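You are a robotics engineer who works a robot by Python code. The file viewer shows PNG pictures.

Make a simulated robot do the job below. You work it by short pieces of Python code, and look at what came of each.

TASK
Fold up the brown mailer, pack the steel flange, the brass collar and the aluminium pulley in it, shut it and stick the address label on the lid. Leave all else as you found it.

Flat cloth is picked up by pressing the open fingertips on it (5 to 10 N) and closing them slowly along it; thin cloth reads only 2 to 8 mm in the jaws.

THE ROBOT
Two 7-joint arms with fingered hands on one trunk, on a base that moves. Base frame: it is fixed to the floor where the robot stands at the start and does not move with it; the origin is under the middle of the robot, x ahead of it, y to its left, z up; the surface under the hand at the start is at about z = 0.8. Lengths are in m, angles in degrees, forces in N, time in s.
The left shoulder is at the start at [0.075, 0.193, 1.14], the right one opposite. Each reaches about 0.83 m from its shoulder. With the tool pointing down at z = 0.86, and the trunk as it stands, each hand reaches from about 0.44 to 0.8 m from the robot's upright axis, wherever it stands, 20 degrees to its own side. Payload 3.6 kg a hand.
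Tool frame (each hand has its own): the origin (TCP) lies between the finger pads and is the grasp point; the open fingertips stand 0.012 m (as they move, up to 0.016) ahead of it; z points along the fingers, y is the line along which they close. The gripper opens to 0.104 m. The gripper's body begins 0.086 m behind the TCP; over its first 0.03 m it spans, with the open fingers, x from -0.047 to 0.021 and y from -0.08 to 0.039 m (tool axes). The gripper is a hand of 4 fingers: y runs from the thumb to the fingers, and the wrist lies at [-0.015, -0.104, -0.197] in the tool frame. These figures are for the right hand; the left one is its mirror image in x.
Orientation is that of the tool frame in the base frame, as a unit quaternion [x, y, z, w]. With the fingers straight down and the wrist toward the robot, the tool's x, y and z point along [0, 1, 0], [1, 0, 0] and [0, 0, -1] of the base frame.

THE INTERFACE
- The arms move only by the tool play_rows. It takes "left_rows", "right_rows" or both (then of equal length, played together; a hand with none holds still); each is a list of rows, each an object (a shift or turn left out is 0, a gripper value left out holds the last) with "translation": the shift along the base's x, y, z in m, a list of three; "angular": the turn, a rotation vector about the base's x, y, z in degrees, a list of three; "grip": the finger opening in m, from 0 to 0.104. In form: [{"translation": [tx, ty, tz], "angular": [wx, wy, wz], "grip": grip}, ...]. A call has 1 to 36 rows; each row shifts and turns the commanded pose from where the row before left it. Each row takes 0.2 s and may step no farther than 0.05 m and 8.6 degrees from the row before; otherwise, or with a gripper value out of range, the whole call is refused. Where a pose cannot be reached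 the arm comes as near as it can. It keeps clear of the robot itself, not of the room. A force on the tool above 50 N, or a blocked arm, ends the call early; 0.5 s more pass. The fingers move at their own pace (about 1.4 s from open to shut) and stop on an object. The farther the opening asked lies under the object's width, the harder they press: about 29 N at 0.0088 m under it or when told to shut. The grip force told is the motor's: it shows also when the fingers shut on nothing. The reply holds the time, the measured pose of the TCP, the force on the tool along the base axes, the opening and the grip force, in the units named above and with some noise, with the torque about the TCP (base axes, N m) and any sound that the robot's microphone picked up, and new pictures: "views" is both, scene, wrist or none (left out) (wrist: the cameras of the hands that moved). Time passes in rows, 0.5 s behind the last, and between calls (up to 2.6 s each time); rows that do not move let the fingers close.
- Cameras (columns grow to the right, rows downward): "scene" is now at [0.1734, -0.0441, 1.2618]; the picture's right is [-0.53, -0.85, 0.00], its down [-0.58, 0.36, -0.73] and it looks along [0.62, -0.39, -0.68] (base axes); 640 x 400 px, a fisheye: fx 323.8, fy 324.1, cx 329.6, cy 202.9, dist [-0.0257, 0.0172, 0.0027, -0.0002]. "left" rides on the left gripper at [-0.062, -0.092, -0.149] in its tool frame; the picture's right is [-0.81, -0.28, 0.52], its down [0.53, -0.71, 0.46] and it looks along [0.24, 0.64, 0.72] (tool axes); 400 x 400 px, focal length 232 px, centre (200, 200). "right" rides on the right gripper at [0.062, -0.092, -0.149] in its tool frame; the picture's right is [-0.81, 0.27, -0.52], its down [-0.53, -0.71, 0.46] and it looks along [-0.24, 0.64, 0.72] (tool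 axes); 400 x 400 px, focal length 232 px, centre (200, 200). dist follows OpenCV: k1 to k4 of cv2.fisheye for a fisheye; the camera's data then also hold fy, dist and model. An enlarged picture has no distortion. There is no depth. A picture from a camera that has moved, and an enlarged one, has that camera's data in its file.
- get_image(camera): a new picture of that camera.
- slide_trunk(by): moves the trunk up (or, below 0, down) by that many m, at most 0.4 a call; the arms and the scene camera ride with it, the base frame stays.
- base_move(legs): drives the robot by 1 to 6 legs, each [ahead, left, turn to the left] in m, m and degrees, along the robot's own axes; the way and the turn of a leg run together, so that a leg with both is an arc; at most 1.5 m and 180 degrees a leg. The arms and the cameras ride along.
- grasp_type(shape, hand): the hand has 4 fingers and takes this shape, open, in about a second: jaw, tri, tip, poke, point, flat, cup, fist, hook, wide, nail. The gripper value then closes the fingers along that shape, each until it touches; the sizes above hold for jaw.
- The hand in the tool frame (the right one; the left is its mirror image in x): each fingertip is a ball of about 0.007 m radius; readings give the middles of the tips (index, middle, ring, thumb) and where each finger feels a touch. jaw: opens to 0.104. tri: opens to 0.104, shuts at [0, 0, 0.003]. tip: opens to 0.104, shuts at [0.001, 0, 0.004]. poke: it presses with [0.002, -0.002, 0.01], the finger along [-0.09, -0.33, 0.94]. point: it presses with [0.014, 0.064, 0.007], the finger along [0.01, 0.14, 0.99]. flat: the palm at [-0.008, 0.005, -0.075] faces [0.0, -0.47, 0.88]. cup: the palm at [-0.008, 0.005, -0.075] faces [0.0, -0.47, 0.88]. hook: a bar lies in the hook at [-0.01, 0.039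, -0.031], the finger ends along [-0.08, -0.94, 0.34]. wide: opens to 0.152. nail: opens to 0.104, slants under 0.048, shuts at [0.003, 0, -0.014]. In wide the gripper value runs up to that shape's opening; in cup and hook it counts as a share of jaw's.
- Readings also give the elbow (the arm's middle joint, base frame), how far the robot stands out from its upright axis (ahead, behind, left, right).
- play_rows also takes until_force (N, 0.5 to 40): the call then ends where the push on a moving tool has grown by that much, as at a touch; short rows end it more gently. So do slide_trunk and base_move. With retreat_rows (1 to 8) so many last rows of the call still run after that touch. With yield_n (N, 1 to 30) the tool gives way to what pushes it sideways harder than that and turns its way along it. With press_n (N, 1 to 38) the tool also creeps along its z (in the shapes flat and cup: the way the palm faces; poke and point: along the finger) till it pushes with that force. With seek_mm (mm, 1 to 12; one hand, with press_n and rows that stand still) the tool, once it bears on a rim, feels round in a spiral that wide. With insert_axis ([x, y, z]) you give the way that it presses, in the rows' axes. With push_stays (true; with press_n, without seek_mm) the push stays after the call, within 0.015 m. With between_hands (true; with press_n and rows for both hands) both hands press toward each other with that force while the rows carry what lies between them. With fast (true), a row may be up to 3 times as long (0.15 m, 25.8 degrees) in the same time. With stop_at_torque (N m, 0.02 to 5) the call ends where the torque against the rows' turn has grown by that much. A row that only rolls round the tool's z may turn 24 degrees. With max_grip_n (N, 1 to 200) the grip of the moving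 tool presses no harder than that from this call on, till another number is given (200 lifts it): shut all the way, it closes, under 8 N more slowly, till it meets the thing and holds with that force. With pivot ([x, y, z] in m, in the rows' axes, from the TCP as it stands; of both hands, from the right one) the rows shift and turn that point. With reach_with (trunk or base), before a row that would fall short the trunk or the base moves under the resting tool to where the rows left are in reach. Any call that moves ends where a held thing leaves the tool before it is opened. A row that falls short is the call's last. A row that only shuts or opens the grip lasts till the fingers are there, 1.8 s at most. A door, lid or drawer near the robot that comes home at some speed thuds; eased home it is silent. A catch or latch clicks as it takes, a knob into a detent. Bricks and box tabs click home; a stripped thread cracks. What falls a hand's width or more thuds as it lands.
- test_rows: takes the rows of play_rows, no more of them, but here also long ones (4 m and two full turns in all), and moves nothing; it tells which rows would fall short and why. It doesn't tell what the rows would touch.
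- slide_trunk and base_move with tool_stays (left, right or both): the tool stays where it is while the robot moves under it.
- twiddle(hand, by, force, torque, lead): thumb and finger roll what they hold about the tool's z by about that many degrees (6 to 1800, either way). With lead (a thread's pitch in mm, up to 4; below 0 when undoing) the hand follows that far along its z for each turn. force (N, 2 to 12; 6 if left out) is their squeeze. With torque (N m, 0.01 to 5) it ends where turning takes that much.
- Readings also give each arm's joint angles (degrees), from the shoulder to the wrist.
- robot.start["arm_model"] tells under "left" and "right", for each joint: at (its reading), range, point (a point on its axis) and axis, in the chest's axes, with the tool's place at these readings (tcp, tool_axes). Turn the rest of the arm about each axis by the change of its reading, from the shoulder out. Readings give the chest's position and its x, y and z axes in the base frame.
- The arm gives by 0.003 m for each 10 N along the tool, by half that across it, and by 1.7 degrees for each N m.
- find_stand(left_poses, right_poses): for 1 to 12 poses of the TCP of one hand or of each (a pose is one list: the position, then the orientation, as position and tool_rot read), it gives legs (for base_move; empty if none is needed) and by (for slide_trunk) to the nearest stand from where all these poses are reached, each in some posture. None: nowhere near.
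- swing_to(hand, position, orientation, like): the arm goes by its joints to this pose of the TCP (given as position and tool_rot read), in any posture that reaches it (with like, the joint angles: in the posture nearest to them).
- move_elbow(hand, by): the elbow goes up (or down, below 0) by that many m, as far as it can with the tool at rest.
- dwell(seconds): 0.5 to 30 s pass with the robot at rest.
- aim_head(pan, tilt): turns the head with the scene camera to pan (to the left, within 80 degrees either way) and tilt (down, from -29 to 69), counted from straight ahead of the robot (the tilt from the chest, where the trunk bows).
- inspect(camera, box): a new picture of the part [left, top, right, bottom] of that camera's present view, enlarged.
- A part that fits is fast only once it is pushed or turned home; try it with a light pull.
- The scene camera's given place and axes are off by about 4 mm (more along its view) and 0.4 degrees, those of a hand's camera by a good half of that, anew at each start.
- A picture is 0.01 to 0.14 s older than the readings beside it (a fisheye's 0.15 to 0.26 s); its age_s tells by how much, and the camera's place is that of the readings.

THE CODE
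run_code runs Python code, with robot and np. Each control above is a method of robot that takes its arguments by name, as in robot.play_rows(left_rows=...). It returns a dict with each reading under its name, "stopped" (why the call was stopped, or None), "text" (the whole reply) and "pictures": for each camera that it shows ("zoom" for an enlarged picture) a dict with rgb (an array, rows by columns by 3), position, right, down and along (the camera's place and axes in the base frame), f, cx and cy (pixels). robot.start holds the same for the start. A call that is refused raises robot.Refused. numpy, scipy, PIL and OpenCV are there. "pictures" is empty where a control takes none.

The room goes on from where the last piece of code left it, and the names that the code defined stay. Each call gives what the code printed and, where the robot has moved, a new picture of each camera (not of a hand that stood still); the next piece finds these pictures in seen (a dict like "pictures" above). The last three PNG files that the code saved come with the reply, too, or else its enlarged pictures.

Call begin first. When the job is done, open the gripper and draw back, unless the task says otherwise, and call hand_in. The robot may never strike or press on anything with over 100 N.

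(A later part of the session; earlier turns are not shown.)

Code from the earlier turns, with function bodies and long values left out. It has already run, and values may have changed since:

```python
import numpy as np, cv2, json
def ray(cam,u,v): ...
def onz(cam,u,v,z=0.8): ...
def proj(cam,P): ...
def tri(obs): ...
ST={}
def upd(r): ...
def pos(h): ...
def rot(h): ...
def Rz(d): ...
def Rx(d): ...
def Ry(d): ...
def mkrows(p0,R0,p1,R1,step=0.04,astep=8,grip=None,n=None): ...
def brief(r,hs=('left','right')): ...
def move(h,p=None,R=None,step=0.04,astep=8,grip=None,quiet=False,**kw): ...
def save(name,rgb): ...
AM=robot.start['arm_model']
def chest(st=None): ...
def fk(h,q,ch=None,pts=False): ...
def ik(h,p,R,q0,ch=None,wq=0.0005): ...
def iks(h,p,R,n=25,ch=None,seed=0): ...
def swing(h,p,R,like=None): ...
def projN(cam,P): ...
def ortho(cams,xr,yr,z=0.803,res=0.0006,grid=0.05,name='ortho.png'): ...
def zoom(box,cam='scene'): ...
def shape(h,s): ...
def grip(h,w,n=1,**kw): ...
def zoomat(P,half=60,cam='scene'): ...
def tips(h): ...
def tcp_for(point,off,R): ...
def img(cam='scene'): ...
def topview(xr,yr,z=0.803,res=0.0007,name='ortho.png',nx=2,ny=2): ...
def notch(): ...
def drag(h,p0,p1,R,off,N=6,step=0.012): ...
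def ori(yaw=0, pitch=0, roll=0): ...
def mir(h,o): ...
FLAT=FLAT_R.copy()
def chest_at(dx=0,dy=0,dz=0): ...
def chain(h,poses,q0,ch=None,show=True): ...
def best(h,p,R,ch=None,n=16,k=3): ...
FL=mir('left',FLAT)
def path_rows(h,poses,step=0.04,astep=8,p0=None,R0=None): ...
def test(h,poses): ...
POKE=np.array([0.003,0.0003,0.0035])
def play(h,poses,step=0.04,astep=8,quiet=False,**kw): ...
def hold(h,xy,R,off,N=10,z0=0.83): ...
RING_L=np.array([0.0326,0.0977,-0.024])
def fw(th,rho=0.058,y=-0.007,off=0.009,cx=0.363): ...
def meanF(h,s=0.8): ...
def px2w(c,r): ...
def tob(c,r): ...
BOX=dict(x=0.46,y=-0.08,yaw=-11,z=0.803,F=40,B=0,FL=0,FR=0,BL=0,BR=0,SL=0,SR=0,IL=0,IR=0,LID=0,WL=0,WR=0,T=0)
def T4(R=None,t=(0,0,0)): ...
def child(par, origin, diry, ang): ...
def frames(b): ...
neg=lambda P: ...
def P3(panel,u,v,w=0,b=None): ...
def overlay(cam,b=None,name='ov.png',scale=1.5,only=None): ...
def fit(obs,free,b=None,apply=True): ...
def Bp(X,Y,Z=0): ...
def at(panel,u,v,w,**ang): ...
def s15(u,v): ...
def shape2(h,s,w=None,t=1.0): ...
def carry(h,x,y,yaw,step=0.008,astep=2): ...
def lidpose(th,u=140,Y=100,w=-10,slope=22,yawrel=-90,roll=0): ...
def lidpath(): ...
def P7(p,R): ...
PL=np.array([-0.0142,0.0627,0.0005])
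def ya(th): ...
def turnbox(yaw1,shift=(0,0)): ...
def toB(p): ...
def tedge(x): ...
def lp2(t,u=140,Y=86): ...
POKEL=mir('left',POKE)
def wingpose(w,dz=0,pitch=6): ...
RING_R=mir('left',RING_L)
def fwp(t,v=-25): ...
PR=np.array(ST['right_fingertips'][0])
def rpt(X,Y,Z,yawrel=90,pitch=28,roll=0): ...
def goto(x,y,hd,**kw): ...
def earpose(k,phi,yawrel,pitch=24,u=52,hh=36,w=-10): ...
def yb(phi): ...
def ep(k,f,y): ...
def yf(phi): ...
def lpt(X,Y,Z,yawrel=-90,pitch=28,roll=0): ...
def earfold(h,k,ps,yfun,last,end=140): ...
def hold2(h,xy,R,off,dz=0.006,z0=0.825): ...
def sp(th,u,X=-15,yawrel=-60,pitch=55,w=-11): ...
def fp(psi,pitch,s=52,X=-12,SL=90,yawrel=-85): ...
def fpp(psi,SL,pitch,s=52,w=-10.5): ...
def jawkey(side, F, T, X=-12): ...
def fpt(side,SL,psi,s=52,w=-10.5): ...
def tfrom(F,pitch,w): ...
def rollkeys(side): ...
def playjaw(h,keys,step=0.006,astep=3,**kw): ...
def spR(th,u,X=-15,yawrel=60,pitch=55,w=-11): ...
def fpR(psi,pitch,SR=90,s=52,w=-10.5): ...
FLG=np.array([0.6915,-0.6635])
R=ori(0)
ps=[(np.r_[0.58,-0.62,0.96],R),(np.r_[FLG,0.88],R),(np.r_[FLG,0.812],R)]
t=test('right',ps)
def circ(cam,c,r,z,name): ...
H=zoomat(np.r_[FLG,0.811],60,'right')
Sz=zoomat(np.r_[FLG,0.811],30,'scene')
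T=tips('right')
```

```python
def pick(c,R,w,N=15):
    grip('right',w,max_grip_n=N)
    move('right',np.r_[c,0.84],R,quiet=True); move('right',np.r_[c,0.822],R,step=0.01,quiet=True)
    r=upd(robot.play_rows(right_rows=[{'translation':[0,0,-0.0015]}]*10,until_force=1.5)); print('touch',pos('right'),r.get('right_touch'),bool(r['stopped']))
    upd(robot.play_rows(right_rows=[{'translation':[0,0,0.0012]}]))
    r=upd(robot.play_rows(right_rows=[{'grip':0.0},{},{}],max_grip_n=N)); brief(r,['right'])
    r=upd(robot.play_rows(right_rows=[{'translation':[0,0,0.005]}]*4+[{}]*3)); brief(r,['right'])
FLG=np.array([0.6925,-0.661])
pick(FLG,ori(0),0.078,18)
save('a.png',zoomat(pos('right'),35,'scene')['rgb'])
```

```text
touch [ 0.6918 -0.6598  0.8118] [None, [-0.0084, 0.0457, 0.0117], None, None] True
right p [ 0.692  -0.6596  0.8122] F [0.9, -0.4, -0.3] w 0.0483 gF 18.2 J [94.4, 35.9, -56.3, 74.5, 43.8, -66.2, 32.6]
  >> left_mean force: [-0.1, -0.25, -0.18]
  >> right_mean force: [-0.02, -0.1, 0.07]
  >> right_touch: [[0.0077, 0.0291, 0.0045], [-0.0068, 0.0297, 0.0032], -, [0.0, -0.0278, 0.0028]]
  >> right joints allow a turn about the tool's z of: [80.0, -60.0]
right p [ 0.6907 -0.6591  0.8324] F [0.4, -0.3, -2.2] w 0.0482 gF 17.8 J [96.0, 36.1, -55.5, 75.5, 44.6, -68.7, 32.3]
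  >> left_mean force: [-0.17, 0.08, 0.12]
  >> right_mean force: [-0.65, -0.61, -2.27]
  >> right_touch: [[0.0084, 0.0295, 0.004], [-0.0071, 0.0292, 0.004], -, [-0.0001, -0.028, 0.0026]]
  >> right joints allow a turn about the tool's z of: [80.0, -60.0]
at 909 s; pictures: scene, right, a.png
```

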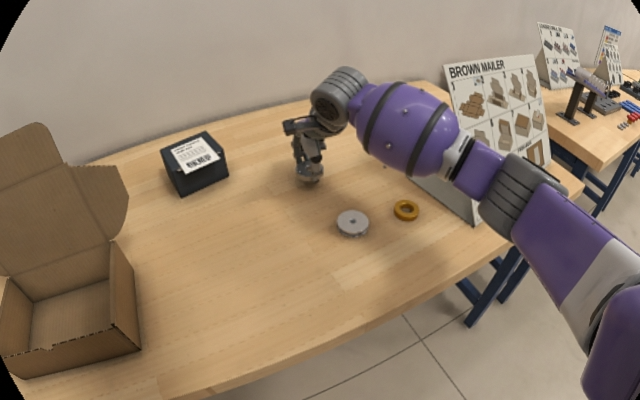

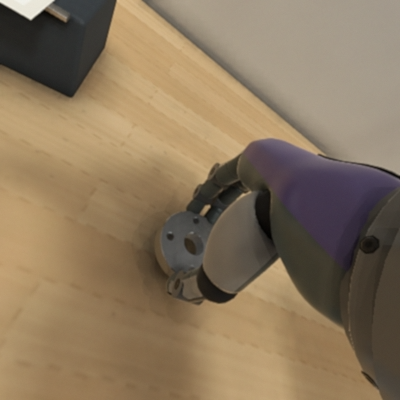

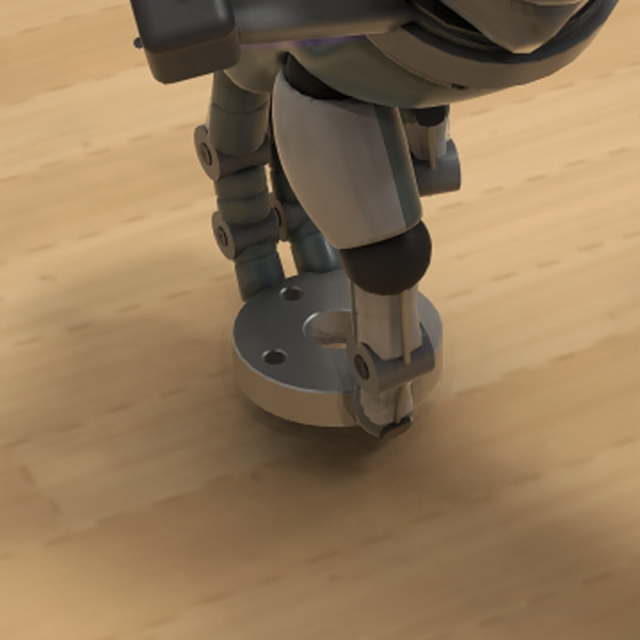

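```python
def place(X,Y,w,yaw=8):
    R=ori(BOX['yaw']+yaw)
    play('right',[(np.r_[pos('right')[:2],0.90],rot('right')),(np.array([0.48,-0.58,0.93]),R)],step=0.02,astep=4,quiet=True)
    goto(0.0,-0.25,0)
    ps=[(Bp(X-10,Y,125),R),(Bp(X,Y,100),R),(Bp(X,Y,25),R)]
    t=test('right',ps)
    if 'every row' not in t: return
    play('right',ps,step=0.015,astep=4,quiet=True); print(meanF('right'),ST.get('right_touch'))
    r=upd(robot.play_rows(right_rows=[{'translation':[0,0,-0.0015]}]*14,until_force=2.5)); brief(r,['right']); print(toB(pos('right')))
    if r['stopped'] and 'force' in r['stopped'] and pos('right')[2]<0.82:
        r=upd(robot.play_rows(right_rows=[{'grip':w},{}])); brief(r,['right'])
        play('right',[(pos('right')+[0,0,0.03],R),(pos('right')+[-0.01,0,0.11],R),(np.array([0.47,-0.42,0.95]),R)],step=0.025,quiet=True)
place(3,62,0.066)
upd(robot.aim_head(pan=8,tilt=48))
ZA=zoom([220,130,440,320]); save('a.png',ZA['rgb'])
```

```text
base [0.0006, -0.2471, 0.2] None [0.551, 0.279, 0.612, 0.493]
every row is in reach
right fingertips at the last pose, as now bent (base frame): [[0.535, -0.084, 0.824], [0.538, -0.1, 0.824], [0.504, -0.122, 0.894], [0.472, -0.102, 0.825]]
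[ 0.32  0.17 -2.07] [[0.0076, 0.0288, 0.004], [-0.0078, 0.0284, 0.0033], None, [0.0009, -0.028, 0.0029]]
right p [ 0.5065 -0.0974  0.8164] F [-0.2, 0.1, -1.2] w 0.0483 gF 17.6 J [106.4, 1.1, -87.5, 93.2, 36.9, -87.8, 82.1]
STOPPED stopped in row 10 (right hand): the force on the tool changed by as much as was asked; the commanded pose now lies on the row's line, as far along as the tool got
  >> right_touch: [[0.008, 0.029, 0.004], [-0.0071, 0.0295, 0.0037], -, [0.0, -0.028, 0.0024]]
  >> right joints allow a turn about the tool's z of: [60.0, -130.0]
  >> stopped in row 10 (right hand): the force on the tool changed by as much as was asked; the commanded pose now lies on the row's line, as far along as the tool got
[ 4.4819 62.1973 13.4   ]
right p [ 0.5068 -0.0979  0.8163] F [0.8, -0.8, 0.2] w 0.0662 gF 0.1 J [106.3, 1.2, -87.4, 93.2, 36.9, -87.8, 82.1]
  >> left_mean force: [0.18, -0.02, 0.03]
  >> right_mean force: [0.01, 0.1, -0.42]
  >> right joints allow a turn about the tool's z of: [60.0, -130.0]
at 931 s; pictures: scene, right, left, a.png
```

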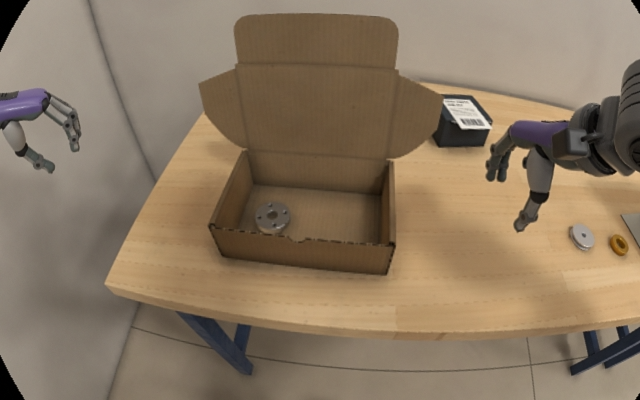

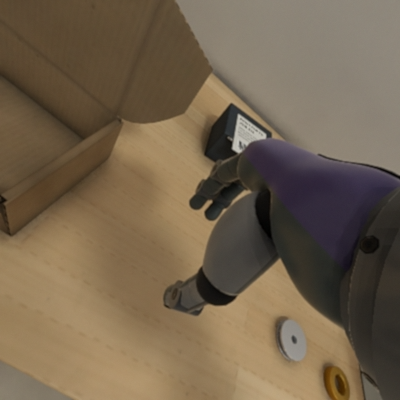

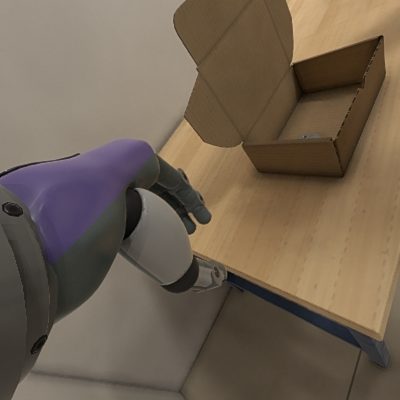

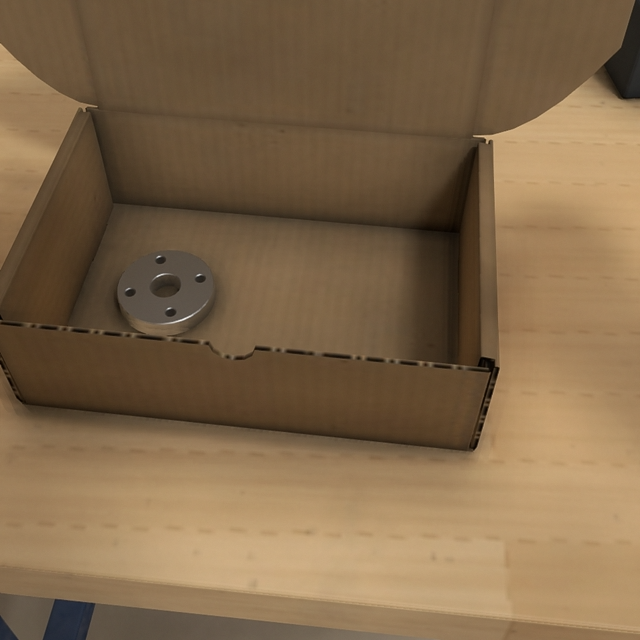

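```python
COL=np.array([0.5235,-0.7875]); PUL=np.array([0.5365,-0.6795])
goto(0.0,-0.42,0); upd(robot.aim_head(pan=-30,tilt=42))
R=ori(-12)
ps=[(np.r_[0.50,-0.70,0.93],R),(np.r_[COL,0.87],R),(np.r_[COL,0.812],R)]
t=test('right',ps); chain('right',ps,ST['right_joint angles'])
if 'every row' in t:
    play('right',ps[:2],step=0.025); print(ST['right_elbow'])
    circ(zoomat(np.r_[COL,0.811],60,'right'),COL+[0,0.0045],0.0235,0.811,'c.png')
```

```text
base [0.0023, -0.425, 0.1] None [0.538, 0.279, 0.614, 0.525]
every row is in reach
right fingertips at the last pose, as now bent (base frame): [[0.566, -0.786, 0.807], [0.561, -0.803, 0.807], [0.512, -0.809, 0.866], [0.483, -0.778, 0.808]]
0 [108.  72. -67. 127.  58. -84.  65.] e 0.0000 0.0 mg 17 elbow [ 0.21 -0.91  1.08] wrist [ 0.39 -0.69  1.13]
1 [ 97.  80. -67. 115.  56. -65.  53.] e 0.0000 0.0 mg 29 elbow [ 0.16 -0.92  1.07] wrist [ 0.42 -0.78  1.07]
2 [ 90.  78. -70. 113.  49. -58.  57.] e 0.0000 0.0 mg 31 elbow [ 0.17 -0.92  1.06] wrist [ 0.42 -0.78  1.01]
right p [ 0.522  -0.7866  0.8682] F [0.4, 0.1, 0.5] w 0.0662 gF 0.0 J [97.2, 79.6, -67.4, 115.0, 55.8, -65.1, 53.4]
  >> right joints allow a turn about the tool's z of: [140.0, -190.0]
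   err [-0.0015  0.0009 -0.0018] 0.1
[0.1644, -0.9159, 1.0697]
at 938 s; pictures: scene, right, left, c.png
```

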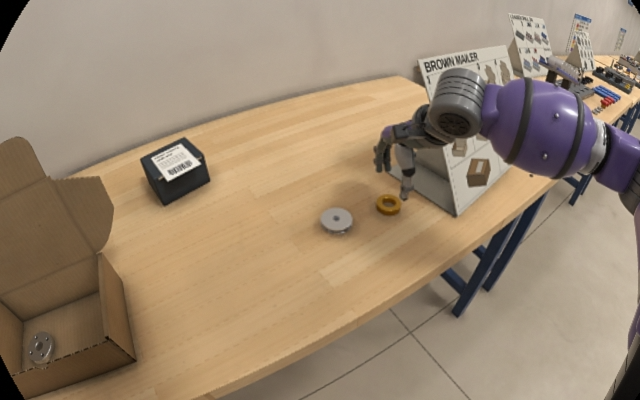

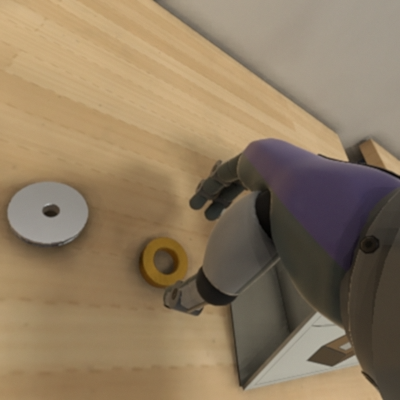

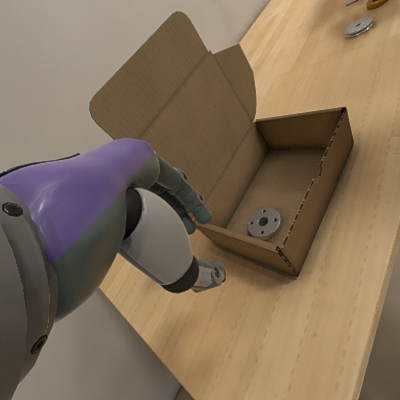

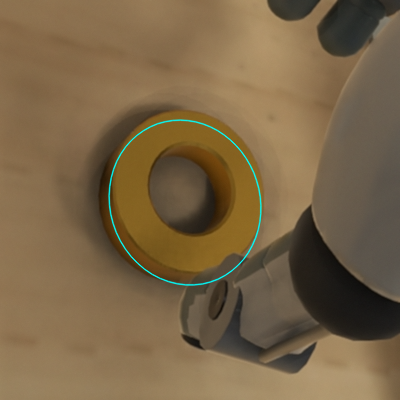

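```python
pick(COL+[0.002,0.0005],ori(-12),0.07,16)
save('a.png',zoomat(pos('right'),35,'scene')['rgb'])
```

```text
touch [ 0.524  -0.7901  0.813 ] [None, [-0.013, 0.0418, 0.0121], None, None] True
right p [ 0.524  -0.7884  0.813 ] F [-0.1, 0.3, 0.1] w 0.0413 gF 16.0 J [92.4, 78.2, -72.6, 112.3, 48.6, -57.4, 57.8]
  >> left_mean force: [-0.16, -0.05, -0.06]
  >> right_mean force: [0.21, -0.02, -0.09]
  >> right_touch: [[0.0069, 0.0231, 0.0044], [-0.008, 0.0217, 0.0039], -, [-0.0005, -0.0242, 0.003]]
  >> right joints allow a turn about the tool's z of: [140.0, -190.0]
right p [ 0.5227 -0.7885  0.834 ] F [0.3, 0.3, -1.9] w 0.0409 gF 16.1 J [94.1, 78.9, -70.9, 113.2, 51.4, -59.9, 55.9]
  >> left_mean force: [0.18, -0.11, -0.16]
  >> right_mean force: [-0.17, 0.13, -1.01]
  >> right_touch: [[0.0082, 0.0226, 0.0037], [-0.0058, 0.023, 0.0043], -, [0.0, -0.0238, 0.0025]]
  >> right joints allow a turn about the tool's z of: [140.0, -190.0]
at 947 s; pictures: scene, right, a.png
```

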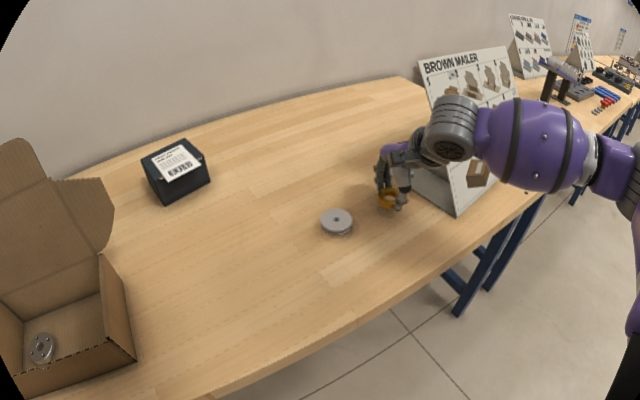

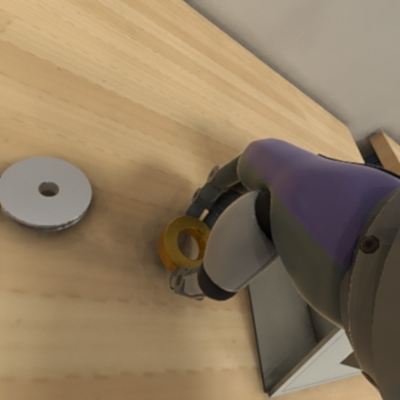

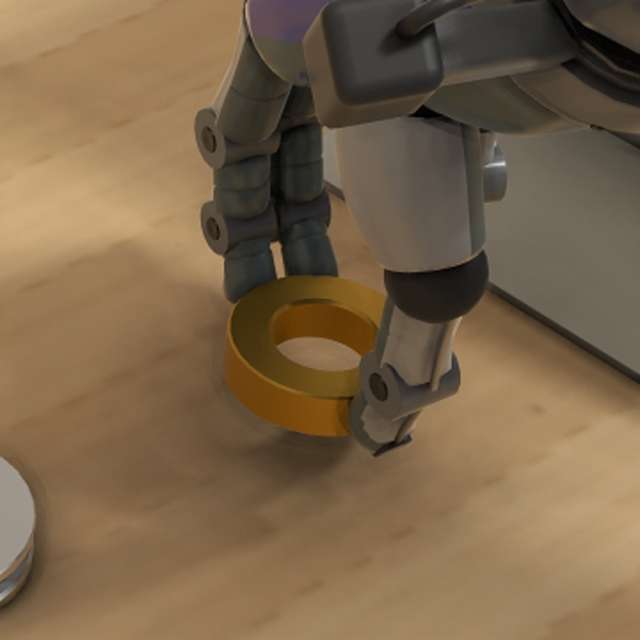

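```python
place(3,1,0.058)
upd(robot.aim_head(pan=8,tilt=48))
ZA=zoom([220,130,440,320]); save('a.png',ZA['rgb'])
if ST['right_grip_width']>0.05:
    goto(0.0,-0.40,0); upd(robot.aim_head(pan=-25,tilt=42))
    R=ori(0); grip('right',0.078)
    play('right',[(np.r_[PUL+[0.002,0],0.87],R)],step=0.025)
    circ(zoomat(np.r_[PUL,0.811],60,'right'),PUL+[0.002,0.0045],0.028,0.811,'c.png')
```

```text
base [0.0004, -0.2493, 0.3] None [0.544, 0.278, 0.612, 0.515]
every row is in reach
right fingertips at the last pose, as now bent (base frame): [[0.532, -0.145, 0.823], [0.533, -0.164, 0.823], [0.506, -0.184, 0.893], [0.477, -0.163, 0.824]]
[-0.2   0.17 -1.38] [[0.0074, 0.022, 0.0036], [-0.0065, 0.022, 0.0039], None, [0.0, -0.0241, 0.0023]]
right p [ 0.5054 -0.1589  0.8158] F [-0.9, -0.8, -0.4] w 0.0396 gF 16.0 J [104.0, 12.4, -84.9, 103.7, 35.9, -88.4, 79.3]
STOPPED stopped in row 10 (right hand): the force on the tool changed by as much as was asked; the commanded pose now lies on the row's line, as far along as the tool got
  >> right_touch: [[0.0073, 0.0233, 0.0046], [-0.0067, 0.0219, 0.0028], -, [-0.0004, -0.024, 0.0029]]
  >> right joints allow a turn about the tool's z of: [110.0, -160.0]
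  >> stopped in row 10 (right hand): the force on the tool changed by as much as was asked; the commanded pose now lies on the row's line, as far along as the tool got
[ 1.993   0.7379 12.8   ]
right p [ 0.5053 -0.1589  0.8156] F [0.2, -0.3, 0.6] w 0.0578 gF 0.0 J [104.0, 12.4, -84.9, 103.6, 35.9, -88.4, 79.3]
  >> left_mean force: [0.0, 0.02, 0.1]
  >> right_mean force: [-0.04, -0.14, 0.21]
  >> right joints allow a turn about the tool's z of: [110.0, -160.0]
base [-0.0055, -0.3994, -0.1] None [0.542, 0.279, 0.612, 0.524]
right p [ 0.5406 -0.6774  0.8692] F [-0.8, -0.2, 0.1] w 0.0767 gF 0.0 J [96.6, 68.6, -64.1, 115.4, 55.1, -68.9, 48.2]
  >> right joints allow a turn about the tool's z of: [140.0, -190.0]
   err [ 0.0021  0.0021 -0.0008] 0.3
at 975 s; pictures: scene, right, left, a.png, c.png
```

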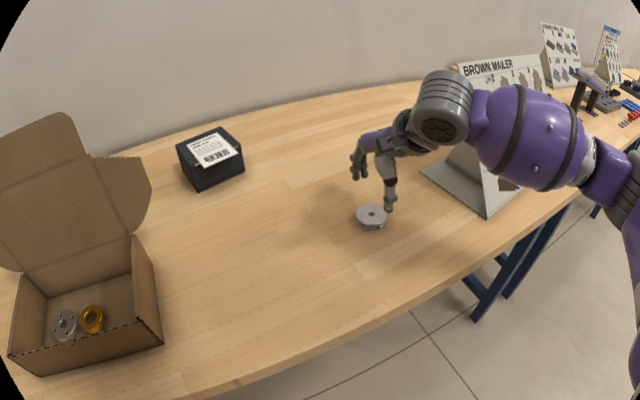

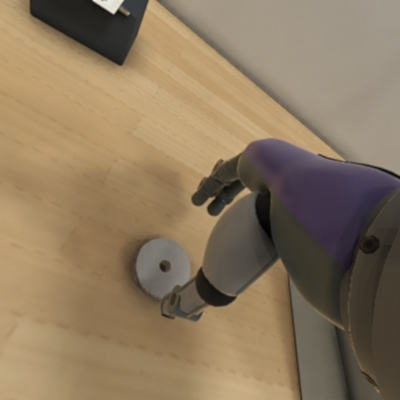

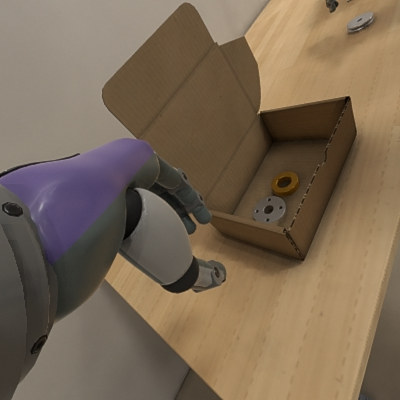

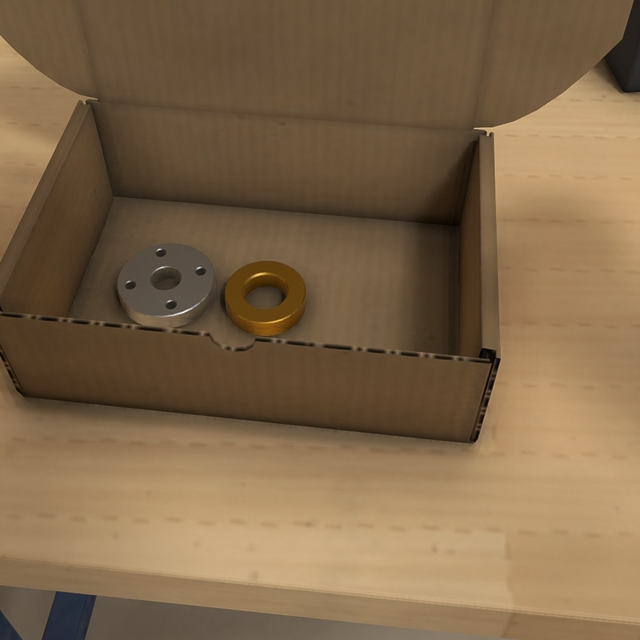

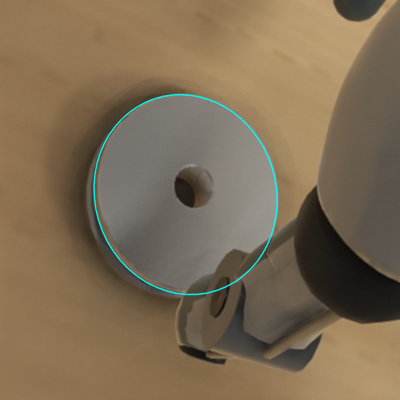

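```python
pick(PUL+[0.002,0],ori(0),0.078,15)
save('b.png',zoomat(pos('right'),35,'scene')['rgb'])
tc=ST.get('right_touch')
if ST['right_grip_width']>0.04 and tc and tc[3] is not None:
    place(3,-59,0.066,yaw=10)
    upd(robot.aim_head(pan=8,tilt=48))
    ZA=zoom([220,130,440,320]); save('a.png',ZA['rgb'])
```

```text
touch [ 0.5371 -0.6801  0.8131] [None, [-0.012, 0.0453, 0.0123], None, None] True
right p [ 0.5369 -0.6801  0.8129] F [0.8, 0.2, -0.9] w 0.0479 gF 15.0 J [90.7, 68.5, -67.7, 113.5, 48.9, -61.5, 50.8]
  >> left_mean force: [-0.01, 0.02, 0.0]
  >> right_mean force: [0.01, -0.01, 0.33]
  >> right_touch: [[0.0079, 0.0264, 0.0033], [-0.0067, 0.0256, 0.0037], -, [-0.0003, -0.0289, 0.0028]]
  >> right joints allow a turn about the tool's z of: [130.0, -190.0]
right p [ 0.5359 -0.6811  0.8334] F [0.2, -0.3, -0.7] w 0.0472 gF 15.2 J [92.6, 69.1, -66.2, 114.6, 51.6, -63.9, 49.5]
  >> left_mean force: [0.13, 0.05, 0.07]
  >> right_mean force: [-0.04, -0.07, -0.71]
  >> right_touch: [[0.0084, 0.0272, 0.0024], [-0.0079, 0.025, 0.0024], -, [0.0004, -0.0286, 0.0031]]
  >> right joints allow a turn about the tool's z of: [140.0, -190.0]
base [0.003, -0.2506, 0.2] None [0.551, 0.279, 0.613, 0.528]
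every row is in reach
right fingertips at the last pose, as now bent (base frame): [[0.535, -0.204, 0.824], [0.537, -0.221, 0.824], [0.508, -0.244, 0.893], [0.474, -0.226, 0.825]]
[ 0.13  0.02 -0.48] [[0.0077, 0.0269, 0.0035], [-0.0075, 0.0253, 0.0029], None, [-0.0001, -0.0284, 0.0029]]
right p [ 0.5069 -0.218   0.8158] F [-0.3, -0.7, 0.6] w 0.0469 gF 14.5 J [99.8, 22.9, -80.3, 112.2, 34.9, -87.5, 73.0]
STOPPED stopped in row 12 (right hand): the force on the tool changed by as much as was asked; the commanded pose now lies on the row's line, as far along as the tool got
  >> right_touch: [[0.0078, 0.0271, 0.0028], [-0.0088, 0.025, 0.0037], -, [0.0012, -0.029, 0.003]]
  >> right joints allow a turn about the tool's z of: [110.0, -210.0]
  >> stopped in row 12 (right hand): the force on the tool changed by as much as was asked; the commanded pose now lies on the row's line, as far along as the tool got
[  2.1575 -58.3809  12.8   ]
right p [ 0.5069 -0.218   0.8158] F [0.8, -0.1, -0.1] w 0.0656 gF 0.1 J [99.8, 22.9, -80.3, 112.3, 34.9, -87.5, 73.0]
  >> left_mean force: [-0.11, 0.18, -0.06]
  >> right_mean force: [-0.01, 0.0, 0.66]
  >> right joints allow a turn about the tool's z of: [110.0, -210.0]
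at 1003 s; pictures: scene, right, left, b.png, a.png
```

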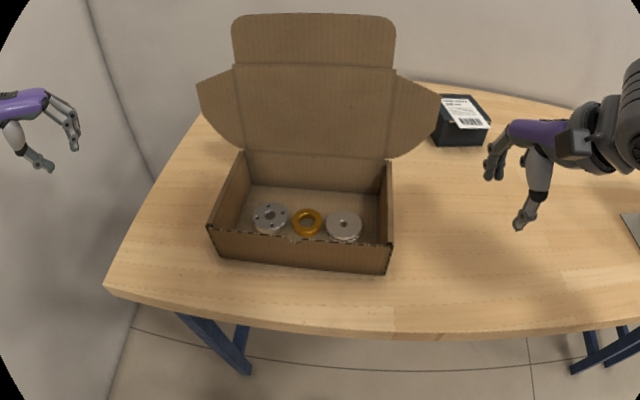

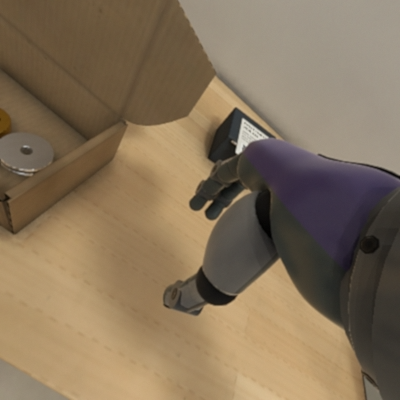

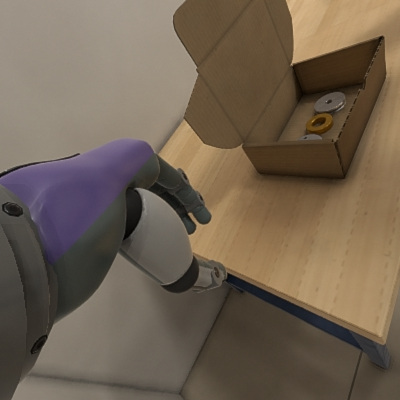

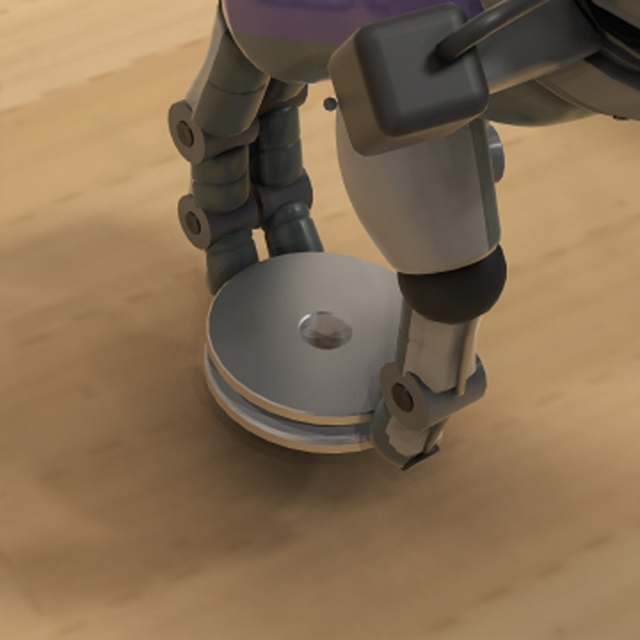

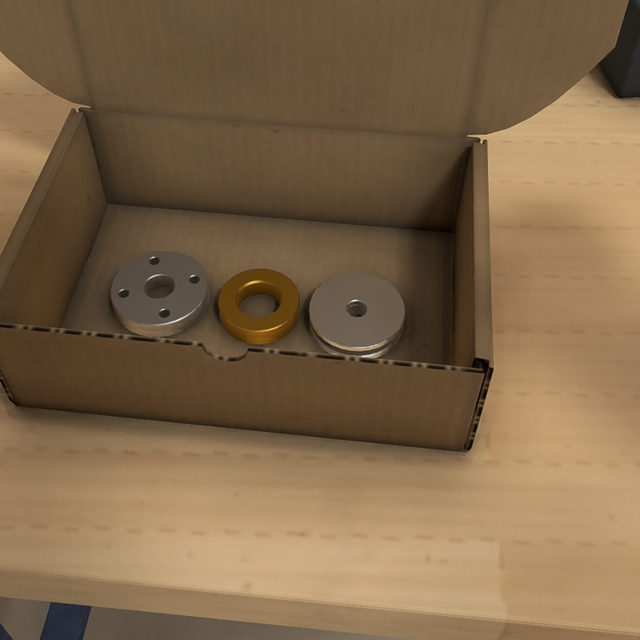

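```python
c=img('scene'); overlay(c,name='ov.png')
print(ST.keys())
print(pos('left'),pos('right'),ST['robot x, y, heading'],ST['chest'] if 'chest' in ST else None)
print(POKE,POKEL,PR,PL,FLAT,FL,RING_R,RING_L)
```

```text
dict_keys(['stopped', 't', 'left_position', 'left_tool_rot', 'left_contact_force', 'left_torque', 'left_grip_width', 'left_grip_force', 'left_shape', 'left_fingertips', 'left_joint angles', 'left_elbow', 'right_position', 'right_tool_rot', 'right_contact_force', 'right_torque', 'right_grip_width', 'right_grip_force', 'right_shape', 'right_fingertips', 'right_joint angles', 'right_elbow', 'trunk travel left (down, up)', 'robot x, y, heading', 'stands out', 'chest position', 'chest axes', 'head pan, tilt', 'right hand out of reach, approached as far as the arm can', "right joints allow a turn about the tool's z of", "left joints allow a turn about the tool's z of", 'left_mean force', 'right_mean force', 'right_touch', 'stopped in row 11 (right hand)', 'stopped in row 20 (right hand)', 'stopped in row 8 (right hand)', 'stopped in row 12 (right hand)', 'right_still pressing with', 'left_touch', 'stopped in row 13 (right hand)', 'the left forearm leant on something, up to 6 N', 'the left forearm leant on something, up to 5 N', 'stopped in row 13 (left hand)', 'left_still pressing with', 'stopped in row 12 (left hand)', 'stopped in row 16 (left hand)', 'stopped in row 9 (right hand)', 'heard', 'stopped in row 11 (left hand)', 'stopped in row 10 (left hand)', 'stopped in row 10 (right hand)'])
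[0.4202 0.1861 0.9973] [ 0.4695 -0.4185  0.9495] [0.003, -0.2504, 0.2] None
[0.003  0.0003 0.0035] [-0.003   0.0003  0.0035] [0.0139 0.0627 0.0007] [-0.0142  0.0627  0.0005] [-0.0108  0.1064 -0.0198] [ 0.0108  0.1064 -0.0198] [-0.0326  0.0977 -0.024 ] [ 0.0326  0.0977 -0.024 ]
at 1003 s; pictures: ov.png
```

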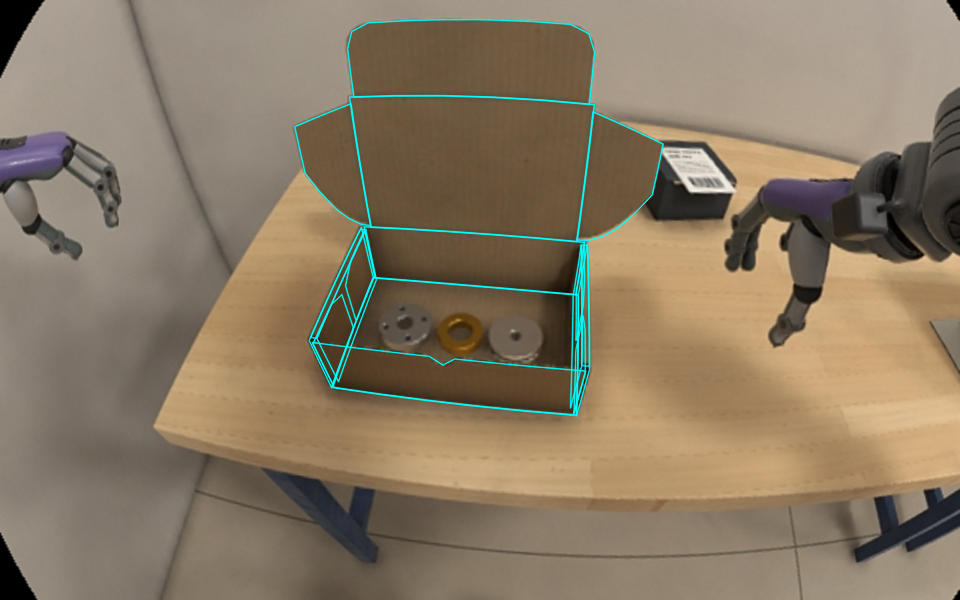

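```python
print(ST['trunk travel left (down, up)'],ST['chest position'],ST['chest axes'],ST['stands out'])
print(AM['right']['range'] if isinstance(AM['right'],dict) else AM['right'])
print(ST['left_joint angles'],ST['right_joint angles'])
for pitch in (0,15,30,45):
    R=ori(BOX['yaw'],pitch); p=at('T',52,-60,0)
    print('pitch',pitch); best('left',p,R,n=12,k=2)
for W in (0,45,90,130):
    P=at('WR',56,92,-9,WR=W); R=ori(BOX['yaw']+100,45)
    print('W',W,toB(P).round(0)); best('right',tcp_for(P,PR,R),R,n=12,k=2)
```

```text
[-0.326, 0.211] [0.0682, -0.2497, 1.107] [[0.8401, 0.0019, -0.5425], [-0.0023, 1.0, 0.0], [0.5425, 0.0012, 0.8401]] [0.539, 0.279, 0.613, 0.523]
[[-66.0, 170.0], [-23.0, 147.0], [-147.0, 147.0], [2.0, 144.0], [-164.0, 164.0], [-115.0, 115.0], [-172.0, 172.0]]
[77.6, 110.3, -45.0, 102.1, 139.9, -55.1, -52.5] [104.5, 61.1, -57.7, 134.0, 63.4, -87.6, 55.9]
pitch 0
left 25 [ 145.   24.  -86.   88. -104.   88. -115.] elbow [0.36 0.04 1.21]
left 13 [ 130.   20.  -65.   88.   61. -102.   60.] elbow [0.38 0.03 1.15]
pitch 15
left 21 [ 134.   27.  -75.  103. -126.   94. -108.] elbow [0.37 0.06 1.16]
left 13 [ 123.   23.  -61.  103.   44. -102.   64.] elbow [0.38 0.04 1.11]
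pitch 30
left 23 [133.  30. -81. 115.  38. -92.  81.] elbow [0.36 0.07 1.15]
left 19 [ 130.   29.  -76.  115. -145.   94. -102.] elbow [0.37 0.07 1.14]
pitch 45
left 19 [ 88.  10. -40. 123. -11. -96.  40.] elbow [ 0.35 -0.02  0.94]
left 18 [114.  28. -69. 123.   9. -97.  73.] elbow [0.37 0.07 1.06]
W 0 [  95. -168.  170.]
right no ik
W 45 [  53. -158.  172.]
right 25 [105.  33. -69.  46. -26.  90.  87.] elbow [ 0.35 -0.59  1.02]
right 22 [ 99.  31. -53.  46. -39.  93.  92.] elbow [ 0.35 -0.58  1.  ]
W 90 [  30. -121.  173.]
right 36 [103.  38. -72.  62. -24.  79.  89.] elbow [ 0.34 -0.61  1.02]
right 33 [ 97.  35. -57.  62. -36.  82.  95.] elbow [ 0.33 -0.6   0.99]
W 130 [ 37. -83. 173.]
right 40 [105.  33. -75.  61. -23.  75.  89.] elbow [ 0.35 -0.59  1.02]
right 36 [ 97.  31. -58.  61. -37.  79.  96.] elbow [ 0.35 -0.58  0.99]
at 1003 s; pictures: none, as the robot has not moved
```

```python
def hs(h,az,down=0,rho=90): return ori(BOX['yaw']+az,90-down)*Rz(rho if h=='right' else -rho)
def tuckpose(T,LID,lead,v=-50,u=50,b=None):
    bb=dict(b or BOX,T=T,LID=LID); p=P3('T',u,v,0,b=bb); pitch=T+LID+(bb['B']-90)+lead
    R=ori(bb['yaw'],pitch); return p-R.apply([0,0,0.003]),R
print(toB(P3('T',50,-50,0)))
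keys=[(0,-1.6,20),(10,-3,20),(25,-6,17),(45,-10,12),(65,-13,7),(85,-16,3),(100,-18,0),(110,-20,-3)]
tp=[tuckpose(*k) for k in keys]
for p,R in tp: print(toB(p).round(0),end=' ')
print()
p0,R0=tp[0]
pre=[(np.array([0.42,0.10,1.14]),ori(-20,20)),(p0+[-0.02,0,0.05],R0)]
test('left',pre+tp)
q=chain('left',pre+tp,ST['left_joint angles'])
print('alt'); q=chain('left',pre[1:]+tp,[133,30,-81,115,38,-92,81])
for rho in (50,70,90):
    ps=[]
    for W in (0,45,90,130):
        R=hs('right',100,15,rho); ps.append((tcp_for(at('WR',56,92,-9,WR=W,LID=-5),PR,R),R))
    print('rho',rho); chain('right',ps,ST['right_joint angles'])
```

```text
[ 91.442  -50.     282.2257]
[ 91. -50. 285.] [ 86. -50. 285.] [ 84. -50. 281.] [ 81. -50. 273.] [ 78. -50. 261.] [ 78. -50. 245.] [ 80. -50. 232.] [ 84. -50. 223.] 
every row is in reach
left fingertips at the last pose, as now bent (base frame): [[0.595, -0.213, 1.051], [0.595, -0.196, 1.05], [0.591, -0.179, 1.052], [0.591, -0.207, 1.001]]
0 [ 80. 121. -24. 120. 129. -44.  -8.] e 0.0000 0.0 mg 24 elbow [-0.01  0.22  1.22] wrist [0.27 0.17 1.29]
1 [-26. 146.  90. 108.  67. -82.  77.] e 0.0098 3.1 mg 1 elbow [0.32 0.09 1.24] wrist [ 0.41 -0.18  1.29]
2 [-34. 146.  90. 109.  59. -81.  79.] e 0.0092 2.9 mg 1 elbow [0.34 0.09 1.2 ] wrist [ 0.43 -0.18  1.24]
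3 [-37. 146.  90. 115.  48. -84.  84.] e 0.0048 1.5 mg 1 elbow [0.34 0.09 1.19] wrist [ 0.41 -0.19  1.22]
4 [-41. 146.  90. 121.  35. -88.  89.] e 0.0022 0.7 mg 1 elbow [0.35 0.09 1.17] wrist [ 0.39 -0.19  1.19]
5 [-49. 146.  90. 127.  16. -94.  91.] e 0.0011 0.4 mg 1 elbow [0.36 0.09 1.14] wrist [ 0.37 -0.2   1.14]
6 [-60. 146.  90. 130.  -8. -96.  89.] e 0.0010 0.3 mg 1 elbow [0.36 0.09 1.08] wrist [ 0.36 -0.2   1.08]
7 [-65. 146.  81. 127. -30. -97.  94.] e 0.0023 0.7 mg 1 elbow [0.36 0.09 1.05] wrist [ 0.36 -0.19  1.02]
8 [-65. 146.  72. 123. -44. -97. 102.] e 0.0071 2.3 mg 1 elbow [0.35 0.1  1.05] wrist [ 0.37 -0.18  0.97]
9 [-65. 146.  68. 120. -50. -98. 106.] e 0.0113 3.6 mg 1 elbow [0.35 0.1  1.05] wrist [ 0.38 -0.17  0.95]
alt
0 [139.  28. -72. 105.  57. -98.  70.] e 0.0000 0.0 mg 17 elbow [0.36 0.06 1.19] wrist [ 0.42 -0.2   1.3 ]
1 [134.  29. -76. 106.  52. -93.  72.] e 0.0000 0.0 mg 22 elbow [0.36 0.07 1.16] wrist [ 0.44 -0.2   1.25]
2 [135.  31. -80. 114.  44. -92.  79.] e 0.0000 0.0 mg 23 elbow [0.36 0.08 1.16] wrist [ 0.41 -0.2   1.22]
3 [135.  33. -85. 121.  33. -91.  86.] e 0.0000 0.0 mg 23 elbow [0.36 0.09 1.16] wrist [ 0.39 -0.2   1.19]
4 [136.  33. -95. 127.  18. -93.  95.] e 0.0000 0.0 mg 17 elbow [0.35 0.09 1.16] wrist [ 0.37 -0.2   1.14]
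5 [ 136.   31. -107.  129.    0.  -98.  104.] e 0.0000 0.0 mg 15 elbow [0.36 0.08 1.15] wrist [ 0.36 -0.2   1.08]
6 [ 131.   29. -116.  127.  -21. -105.  108.] e 0.0000 0.0 mg 10 elbow [0.37 0.07 1.12] wrist [ 0.36 -0.2   1.01]
7 [ 124.   27. -119.  121.  -37. -108.  109.] e 0.0000 0.0 mg 7 elbow [0.37 0.06 1.09] wrist [ 0.37 -0.2   0.96]
8 [ 121.   26. -120.  116.  -45. -108.  110.] e 0.0000 0.0 mg 7 elbow [0.37 0.06 1.07] wrist [ 0.38 -0.2   0.94]
rho 50
0 [ 64.  27. -14.  74. 127. -67. -34.] e 0.0000 0.0 mg 37 elbow [ 0.26 -0.58  0.87] wrist [ 0.54 -0.57  0.9 ]
1 [ 55.  29. -11.  88. 125. -63. -29.] e 0.0000 0.0 mg 39 elbow [ 0.22 -0.59  0.85] wrist [ 0.5  -0.56  0.9 ]
2 [ 52.  28. -13.  96. 122. -57. -26.] e 0.0000 0.0 mg 42 elbow [ 0.2  -0.58  0.84] wrist [ 0.48 -0.52  0.91]
3 [ 54.  25. -18.  96. 119. -52. -26.] e 0.0000 0.0 mg 45 elbow [ 0.22 -0.57  0.84] wrist [ 0.48 -0.48  0.9 ]
rho 70
0 [ 64.  43. -28.  91. 130. -47. -10.] e 0.0000 0.0 mg 34 elbow [ 0.23 -0.65  0.91] wrist [ 0.5  -0.56  0.94]
1 [ 56.  47. -25. 103. 128. -42.  -6.] e 0.0000 0.0 mg 36 elbow [ 0.2  -0.66  0.9 ] wrist [ 0.46 -0.55  0.95]
2 [ 55.  47. -28. 110. 122. -35.   0.] e 0.0000 0.0 mg 34 elbow [ 0.19 -0.66  0.9 ] wrist [ 0.44 -0.52  0.95]
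3 [ 60.  44. -35. 110. 116. -30.   5.] e 0.0000 0.0 mg 34 elbow [ 0.21 -0.65  0.9 ] wrist [ 0.45 -0.48  0.95]
rho 90
0 [ 68.  51. -32. 102. 113. -42.  29.] e 0.0000 0.0 mg 42 elbow [ 0.23 -0.67  0.94] wrist [ 0.48 -0.55  1.  ]
1 [ 64.  58. -34. 113. 113. -35.  33.] e 0.0000 0.0 mg 31 elbow [ 0.2  -0.7   0.95] wrist [ 0.44 -0.54  1.  ]
2 [ 66.  58. -39. 120. 102. -28.  45.] e 0.0000 0.0 mg 24 elbow [ 0.2  -0.7   0.96] wrist [ 0.42 -0.51  1.  ]
3 [ 70.  52. -44. 120.  88. -28.  57.] e 0.0000 0.0 mg 24 elbow [ 0.23 -0.68  0.94] wrist [ 0.42 -0.47  1.  ]
at 1003 s; pictures: scene
```

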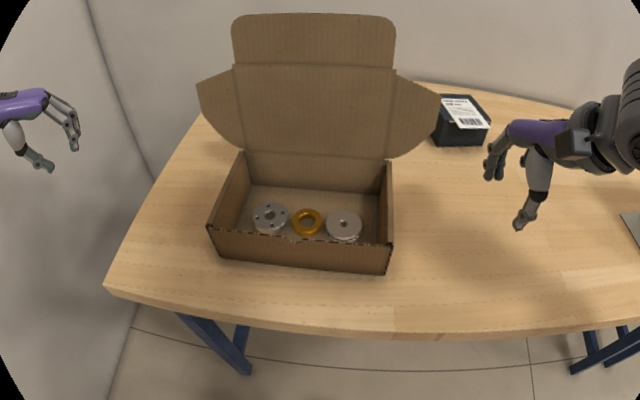

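```python
c0,C0=chest()
for dx,dy,dz in ((0,-0.10,0),(0,-0.10,0.05),(-0.03,-0.12,0.03)):
    ch=(c0+[dx,dy,dz],C0); print('shift',dx,dy,dz)
    o=iks('left',*tp[3],n=12,ch=ch)
    q=o[0][1]
    q=chain('left',tp[3::-1]+[pre[1]],q,ch,show=False)
    chain('left',pre[1:]+tp[::2]+tp[-1:],q,ch)
    ps=[]
    for W in (0,130):
        R=hs('right',100,15,60); ps.append((tcp_for(at('WR',56,92,-9,WR=W,LID=-5),PR,R),R))
    chain('right',ps,ST['right_joint angles'],ch)
```

```text
shift 0 -0.1 0
0 [ 114.   31.  -37.  111.   42. -112.   46.] e 0.0000 0.0 mg 3 elbow [ 0.36 -0.01  1.08] wrist [ 0.42 -0.2   1.3 ]
1 [ 107.   32.  -39.  112.   38. -105.   47.] e 0.0000 0.0 mg 10 elbow [ 0.35 -0.    1.05] wrist [ 0.44 -0.2   1.25]
2 [101.  41. -44. 127.  24. -94.  55.] e 0.0000 0.0 mg 17 elbow [0.32 0.03 1.02] wrist [ 0.39 -0.2   1.19]
3 [ 92.  50. -59. 136. -11. -79.  72.] e 0.0000 0.0 mg 8 elbow [0.28 0.07 1.  ] wrist [ 0.36 -0.2   1.08]
4 [ 85.  51. -75. 127. -56. -75.  96.] e 0.0000 0.0 mg 17 elbow [0.26 0.07 0.97] wrist [ 0.37 -0.2   0.96]
5 [ 84.  50. -77. 122. -65. -75. 102.] e 0.0000 0.0 mg 22 elbow [0.26 0.06 0.96] wrist [ 0.38 -0.2   0.94]
0 [ 67.  30. -33.  88. 125. -42. -20.] e 0.0000 0.0 mg 39 elbow [ 0.26 -0.68  0.88] wrist [ 0.52 -0.57  0.92]
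1 [ 63.  27. -41. 103. 107. -28.  -4.] e 0.0000 0.0 mg 41 elbow [ 0.25 -0.67  0.86] wrist [ 0.46 -0.48  0.92]
shift 0 -0.1 0.05
0 [ 102.   27.  -30.  116.   32. -113.   41.] e 0.0000 0.0 mg 2 elbow [ 0.36 -0.03  1.07] wrist [ 0.42 -0.2   1.3 ]
1 [  99.   33.  -38.  116.   33. -102.   47.] e 0.0000 0.0 mg 13 elbow [ 0.34 -0.    1.06] wrist [ 0.44 -0.2   1.25]
2 [ 92.  42. -45. 129.  17. -90.  57.] e 0.0000 0.0 mg 15 elbow [0.31 0.04 1.04] wrist [ 0.39 -0.2   1.19]
3 [ 88.  52. -66. 135. -20. -77.  79.] e 0.0000 0.0 mg 9 elbow [0.27 0.07 1.03] wrist [ 0.36 -0.2   1.08]
4 [ 82.  50. -80. 122. -63. -77. 103.] e 0.0000 0.0 mg 22 elbow [0.26 0.06 1.  ] wrist [ 0.37 -0.2   0.96]
5 [ 81.  48. -82. 116. -71. -78. 108.] e 0.0000 0.0 mg 28 elbow [0.26 0.06 1.  ] wrist [ 0.38 -0.2   0.94]
0 [ 61.  24. -27.  81. 122. -48. -27.] e 0.0000 0.0 mg 42 elbow [ 0.25 -0.66  0.9 ] wrist [ 0.52 -0.57  0.92]
1 [ 55.  20. -34.  97. 108. -35. -15.] e 0.0000 0.0 mg 43 elbow [ 0.22 -0.64  0.88] wrist [ 0.46 -0.48  0.92]
shift -0.03 -0.12 0.03
0 [ 105.   27.  -29.  108.   33. -109.   36.] e 0.0000 0.0 mg 6 elbow [ 0.33 -0.05  1.06] wrist [ 0.42 -0.2   1.3 ]
1 [  98.   29.  -31.  108.   30. -102.   36.] e 0.0000 0.0 mg 13 elbow [ 0.32 -0.04  1.03] wrist [ 0.44 -0.2   1.25]
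2 [ 90.  38. -36. 122.  19. -87.  47.] e 0.0000 0.0 mg 22 elbow [0.28 0.   1.01] wrist [ 0.39 -0.2   1.19]
3 [ 83.  51. -54. 130. -15. -69.  73.] e 0.0000 0.0 mg 14 elbow [0.23 0.05 1.  ] wrist [ 0.36 -0.2   1.08]
4 [ 75.  50. -65. 119. -62. -65. 102.] e 0.0000 0.0 mg 25 elbow [0.21 0.04 0.97] wrist [ 0.37 -0.2   0.96]
5 [ 74.  48. -67. 113. -71. -66. 109.] e 0.0000 0.0 mg 31 elbow [0.21 0.04 0.96] wrist [ 0.38 -0.2   0.94]
0 [ 68.  21. -30.  75. 122. -48. -25.] e 0.0000 0.0 mg 42 elbow [ 0.25 -0.66  0.9 ] wrist [ 0.52 -0.57  0.92]
1 [ 62.  17. -35.  91. 106. -35. -13.] e 0.0000 0.0 mg 40 elbow [ 0.22 -0.63  0.87] wrist [ 0.46 -0.48  0.92]
at 1003 s; pictures: none, as the robot has not moved
```

```python
goto(-0.027,-0.36,0.2)
move('left',[0.40,0.10,1.12],ori(-25,25),grip=0.05,quiet=True)
pm=np.array([0.48,-0.10,1.17]); Rm_=ori(0,28)
q,e,ea=ik('left',pm,Rm_,[100,29,-31,112,30,-102,38]); print(q.round(0),e,ea)
swing('left',pm,Rm_,like=q)
upd(robot.aim_head(pan=22,tilt=38))
print(ST['left_elbow'],ST['right_elbow'],ST['chest position'])
```

```text
base [-0.0274, -0.3555, -0.1] None [0.539, 0.279, 0.611, 0.525]
[ 102.   47.  -12.  127.   51. -109.   36.] 3.375134343855614e-07 0.0
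left p [ 0.4807 -0.0992  1.1705] F [0.5, -0.6, 0.5] w 0.0478 gF 0.0 J [33.0, 117.6, 30.3, 126.4, 75.9, -53.3, 62.6]
[0.0801, 0.1014, 1.2531] [0.2256, -0.8112, 1.0544] [0.0376, -0.3579, 1.1053]
at 1009 s; pictures: scene, right, left
```

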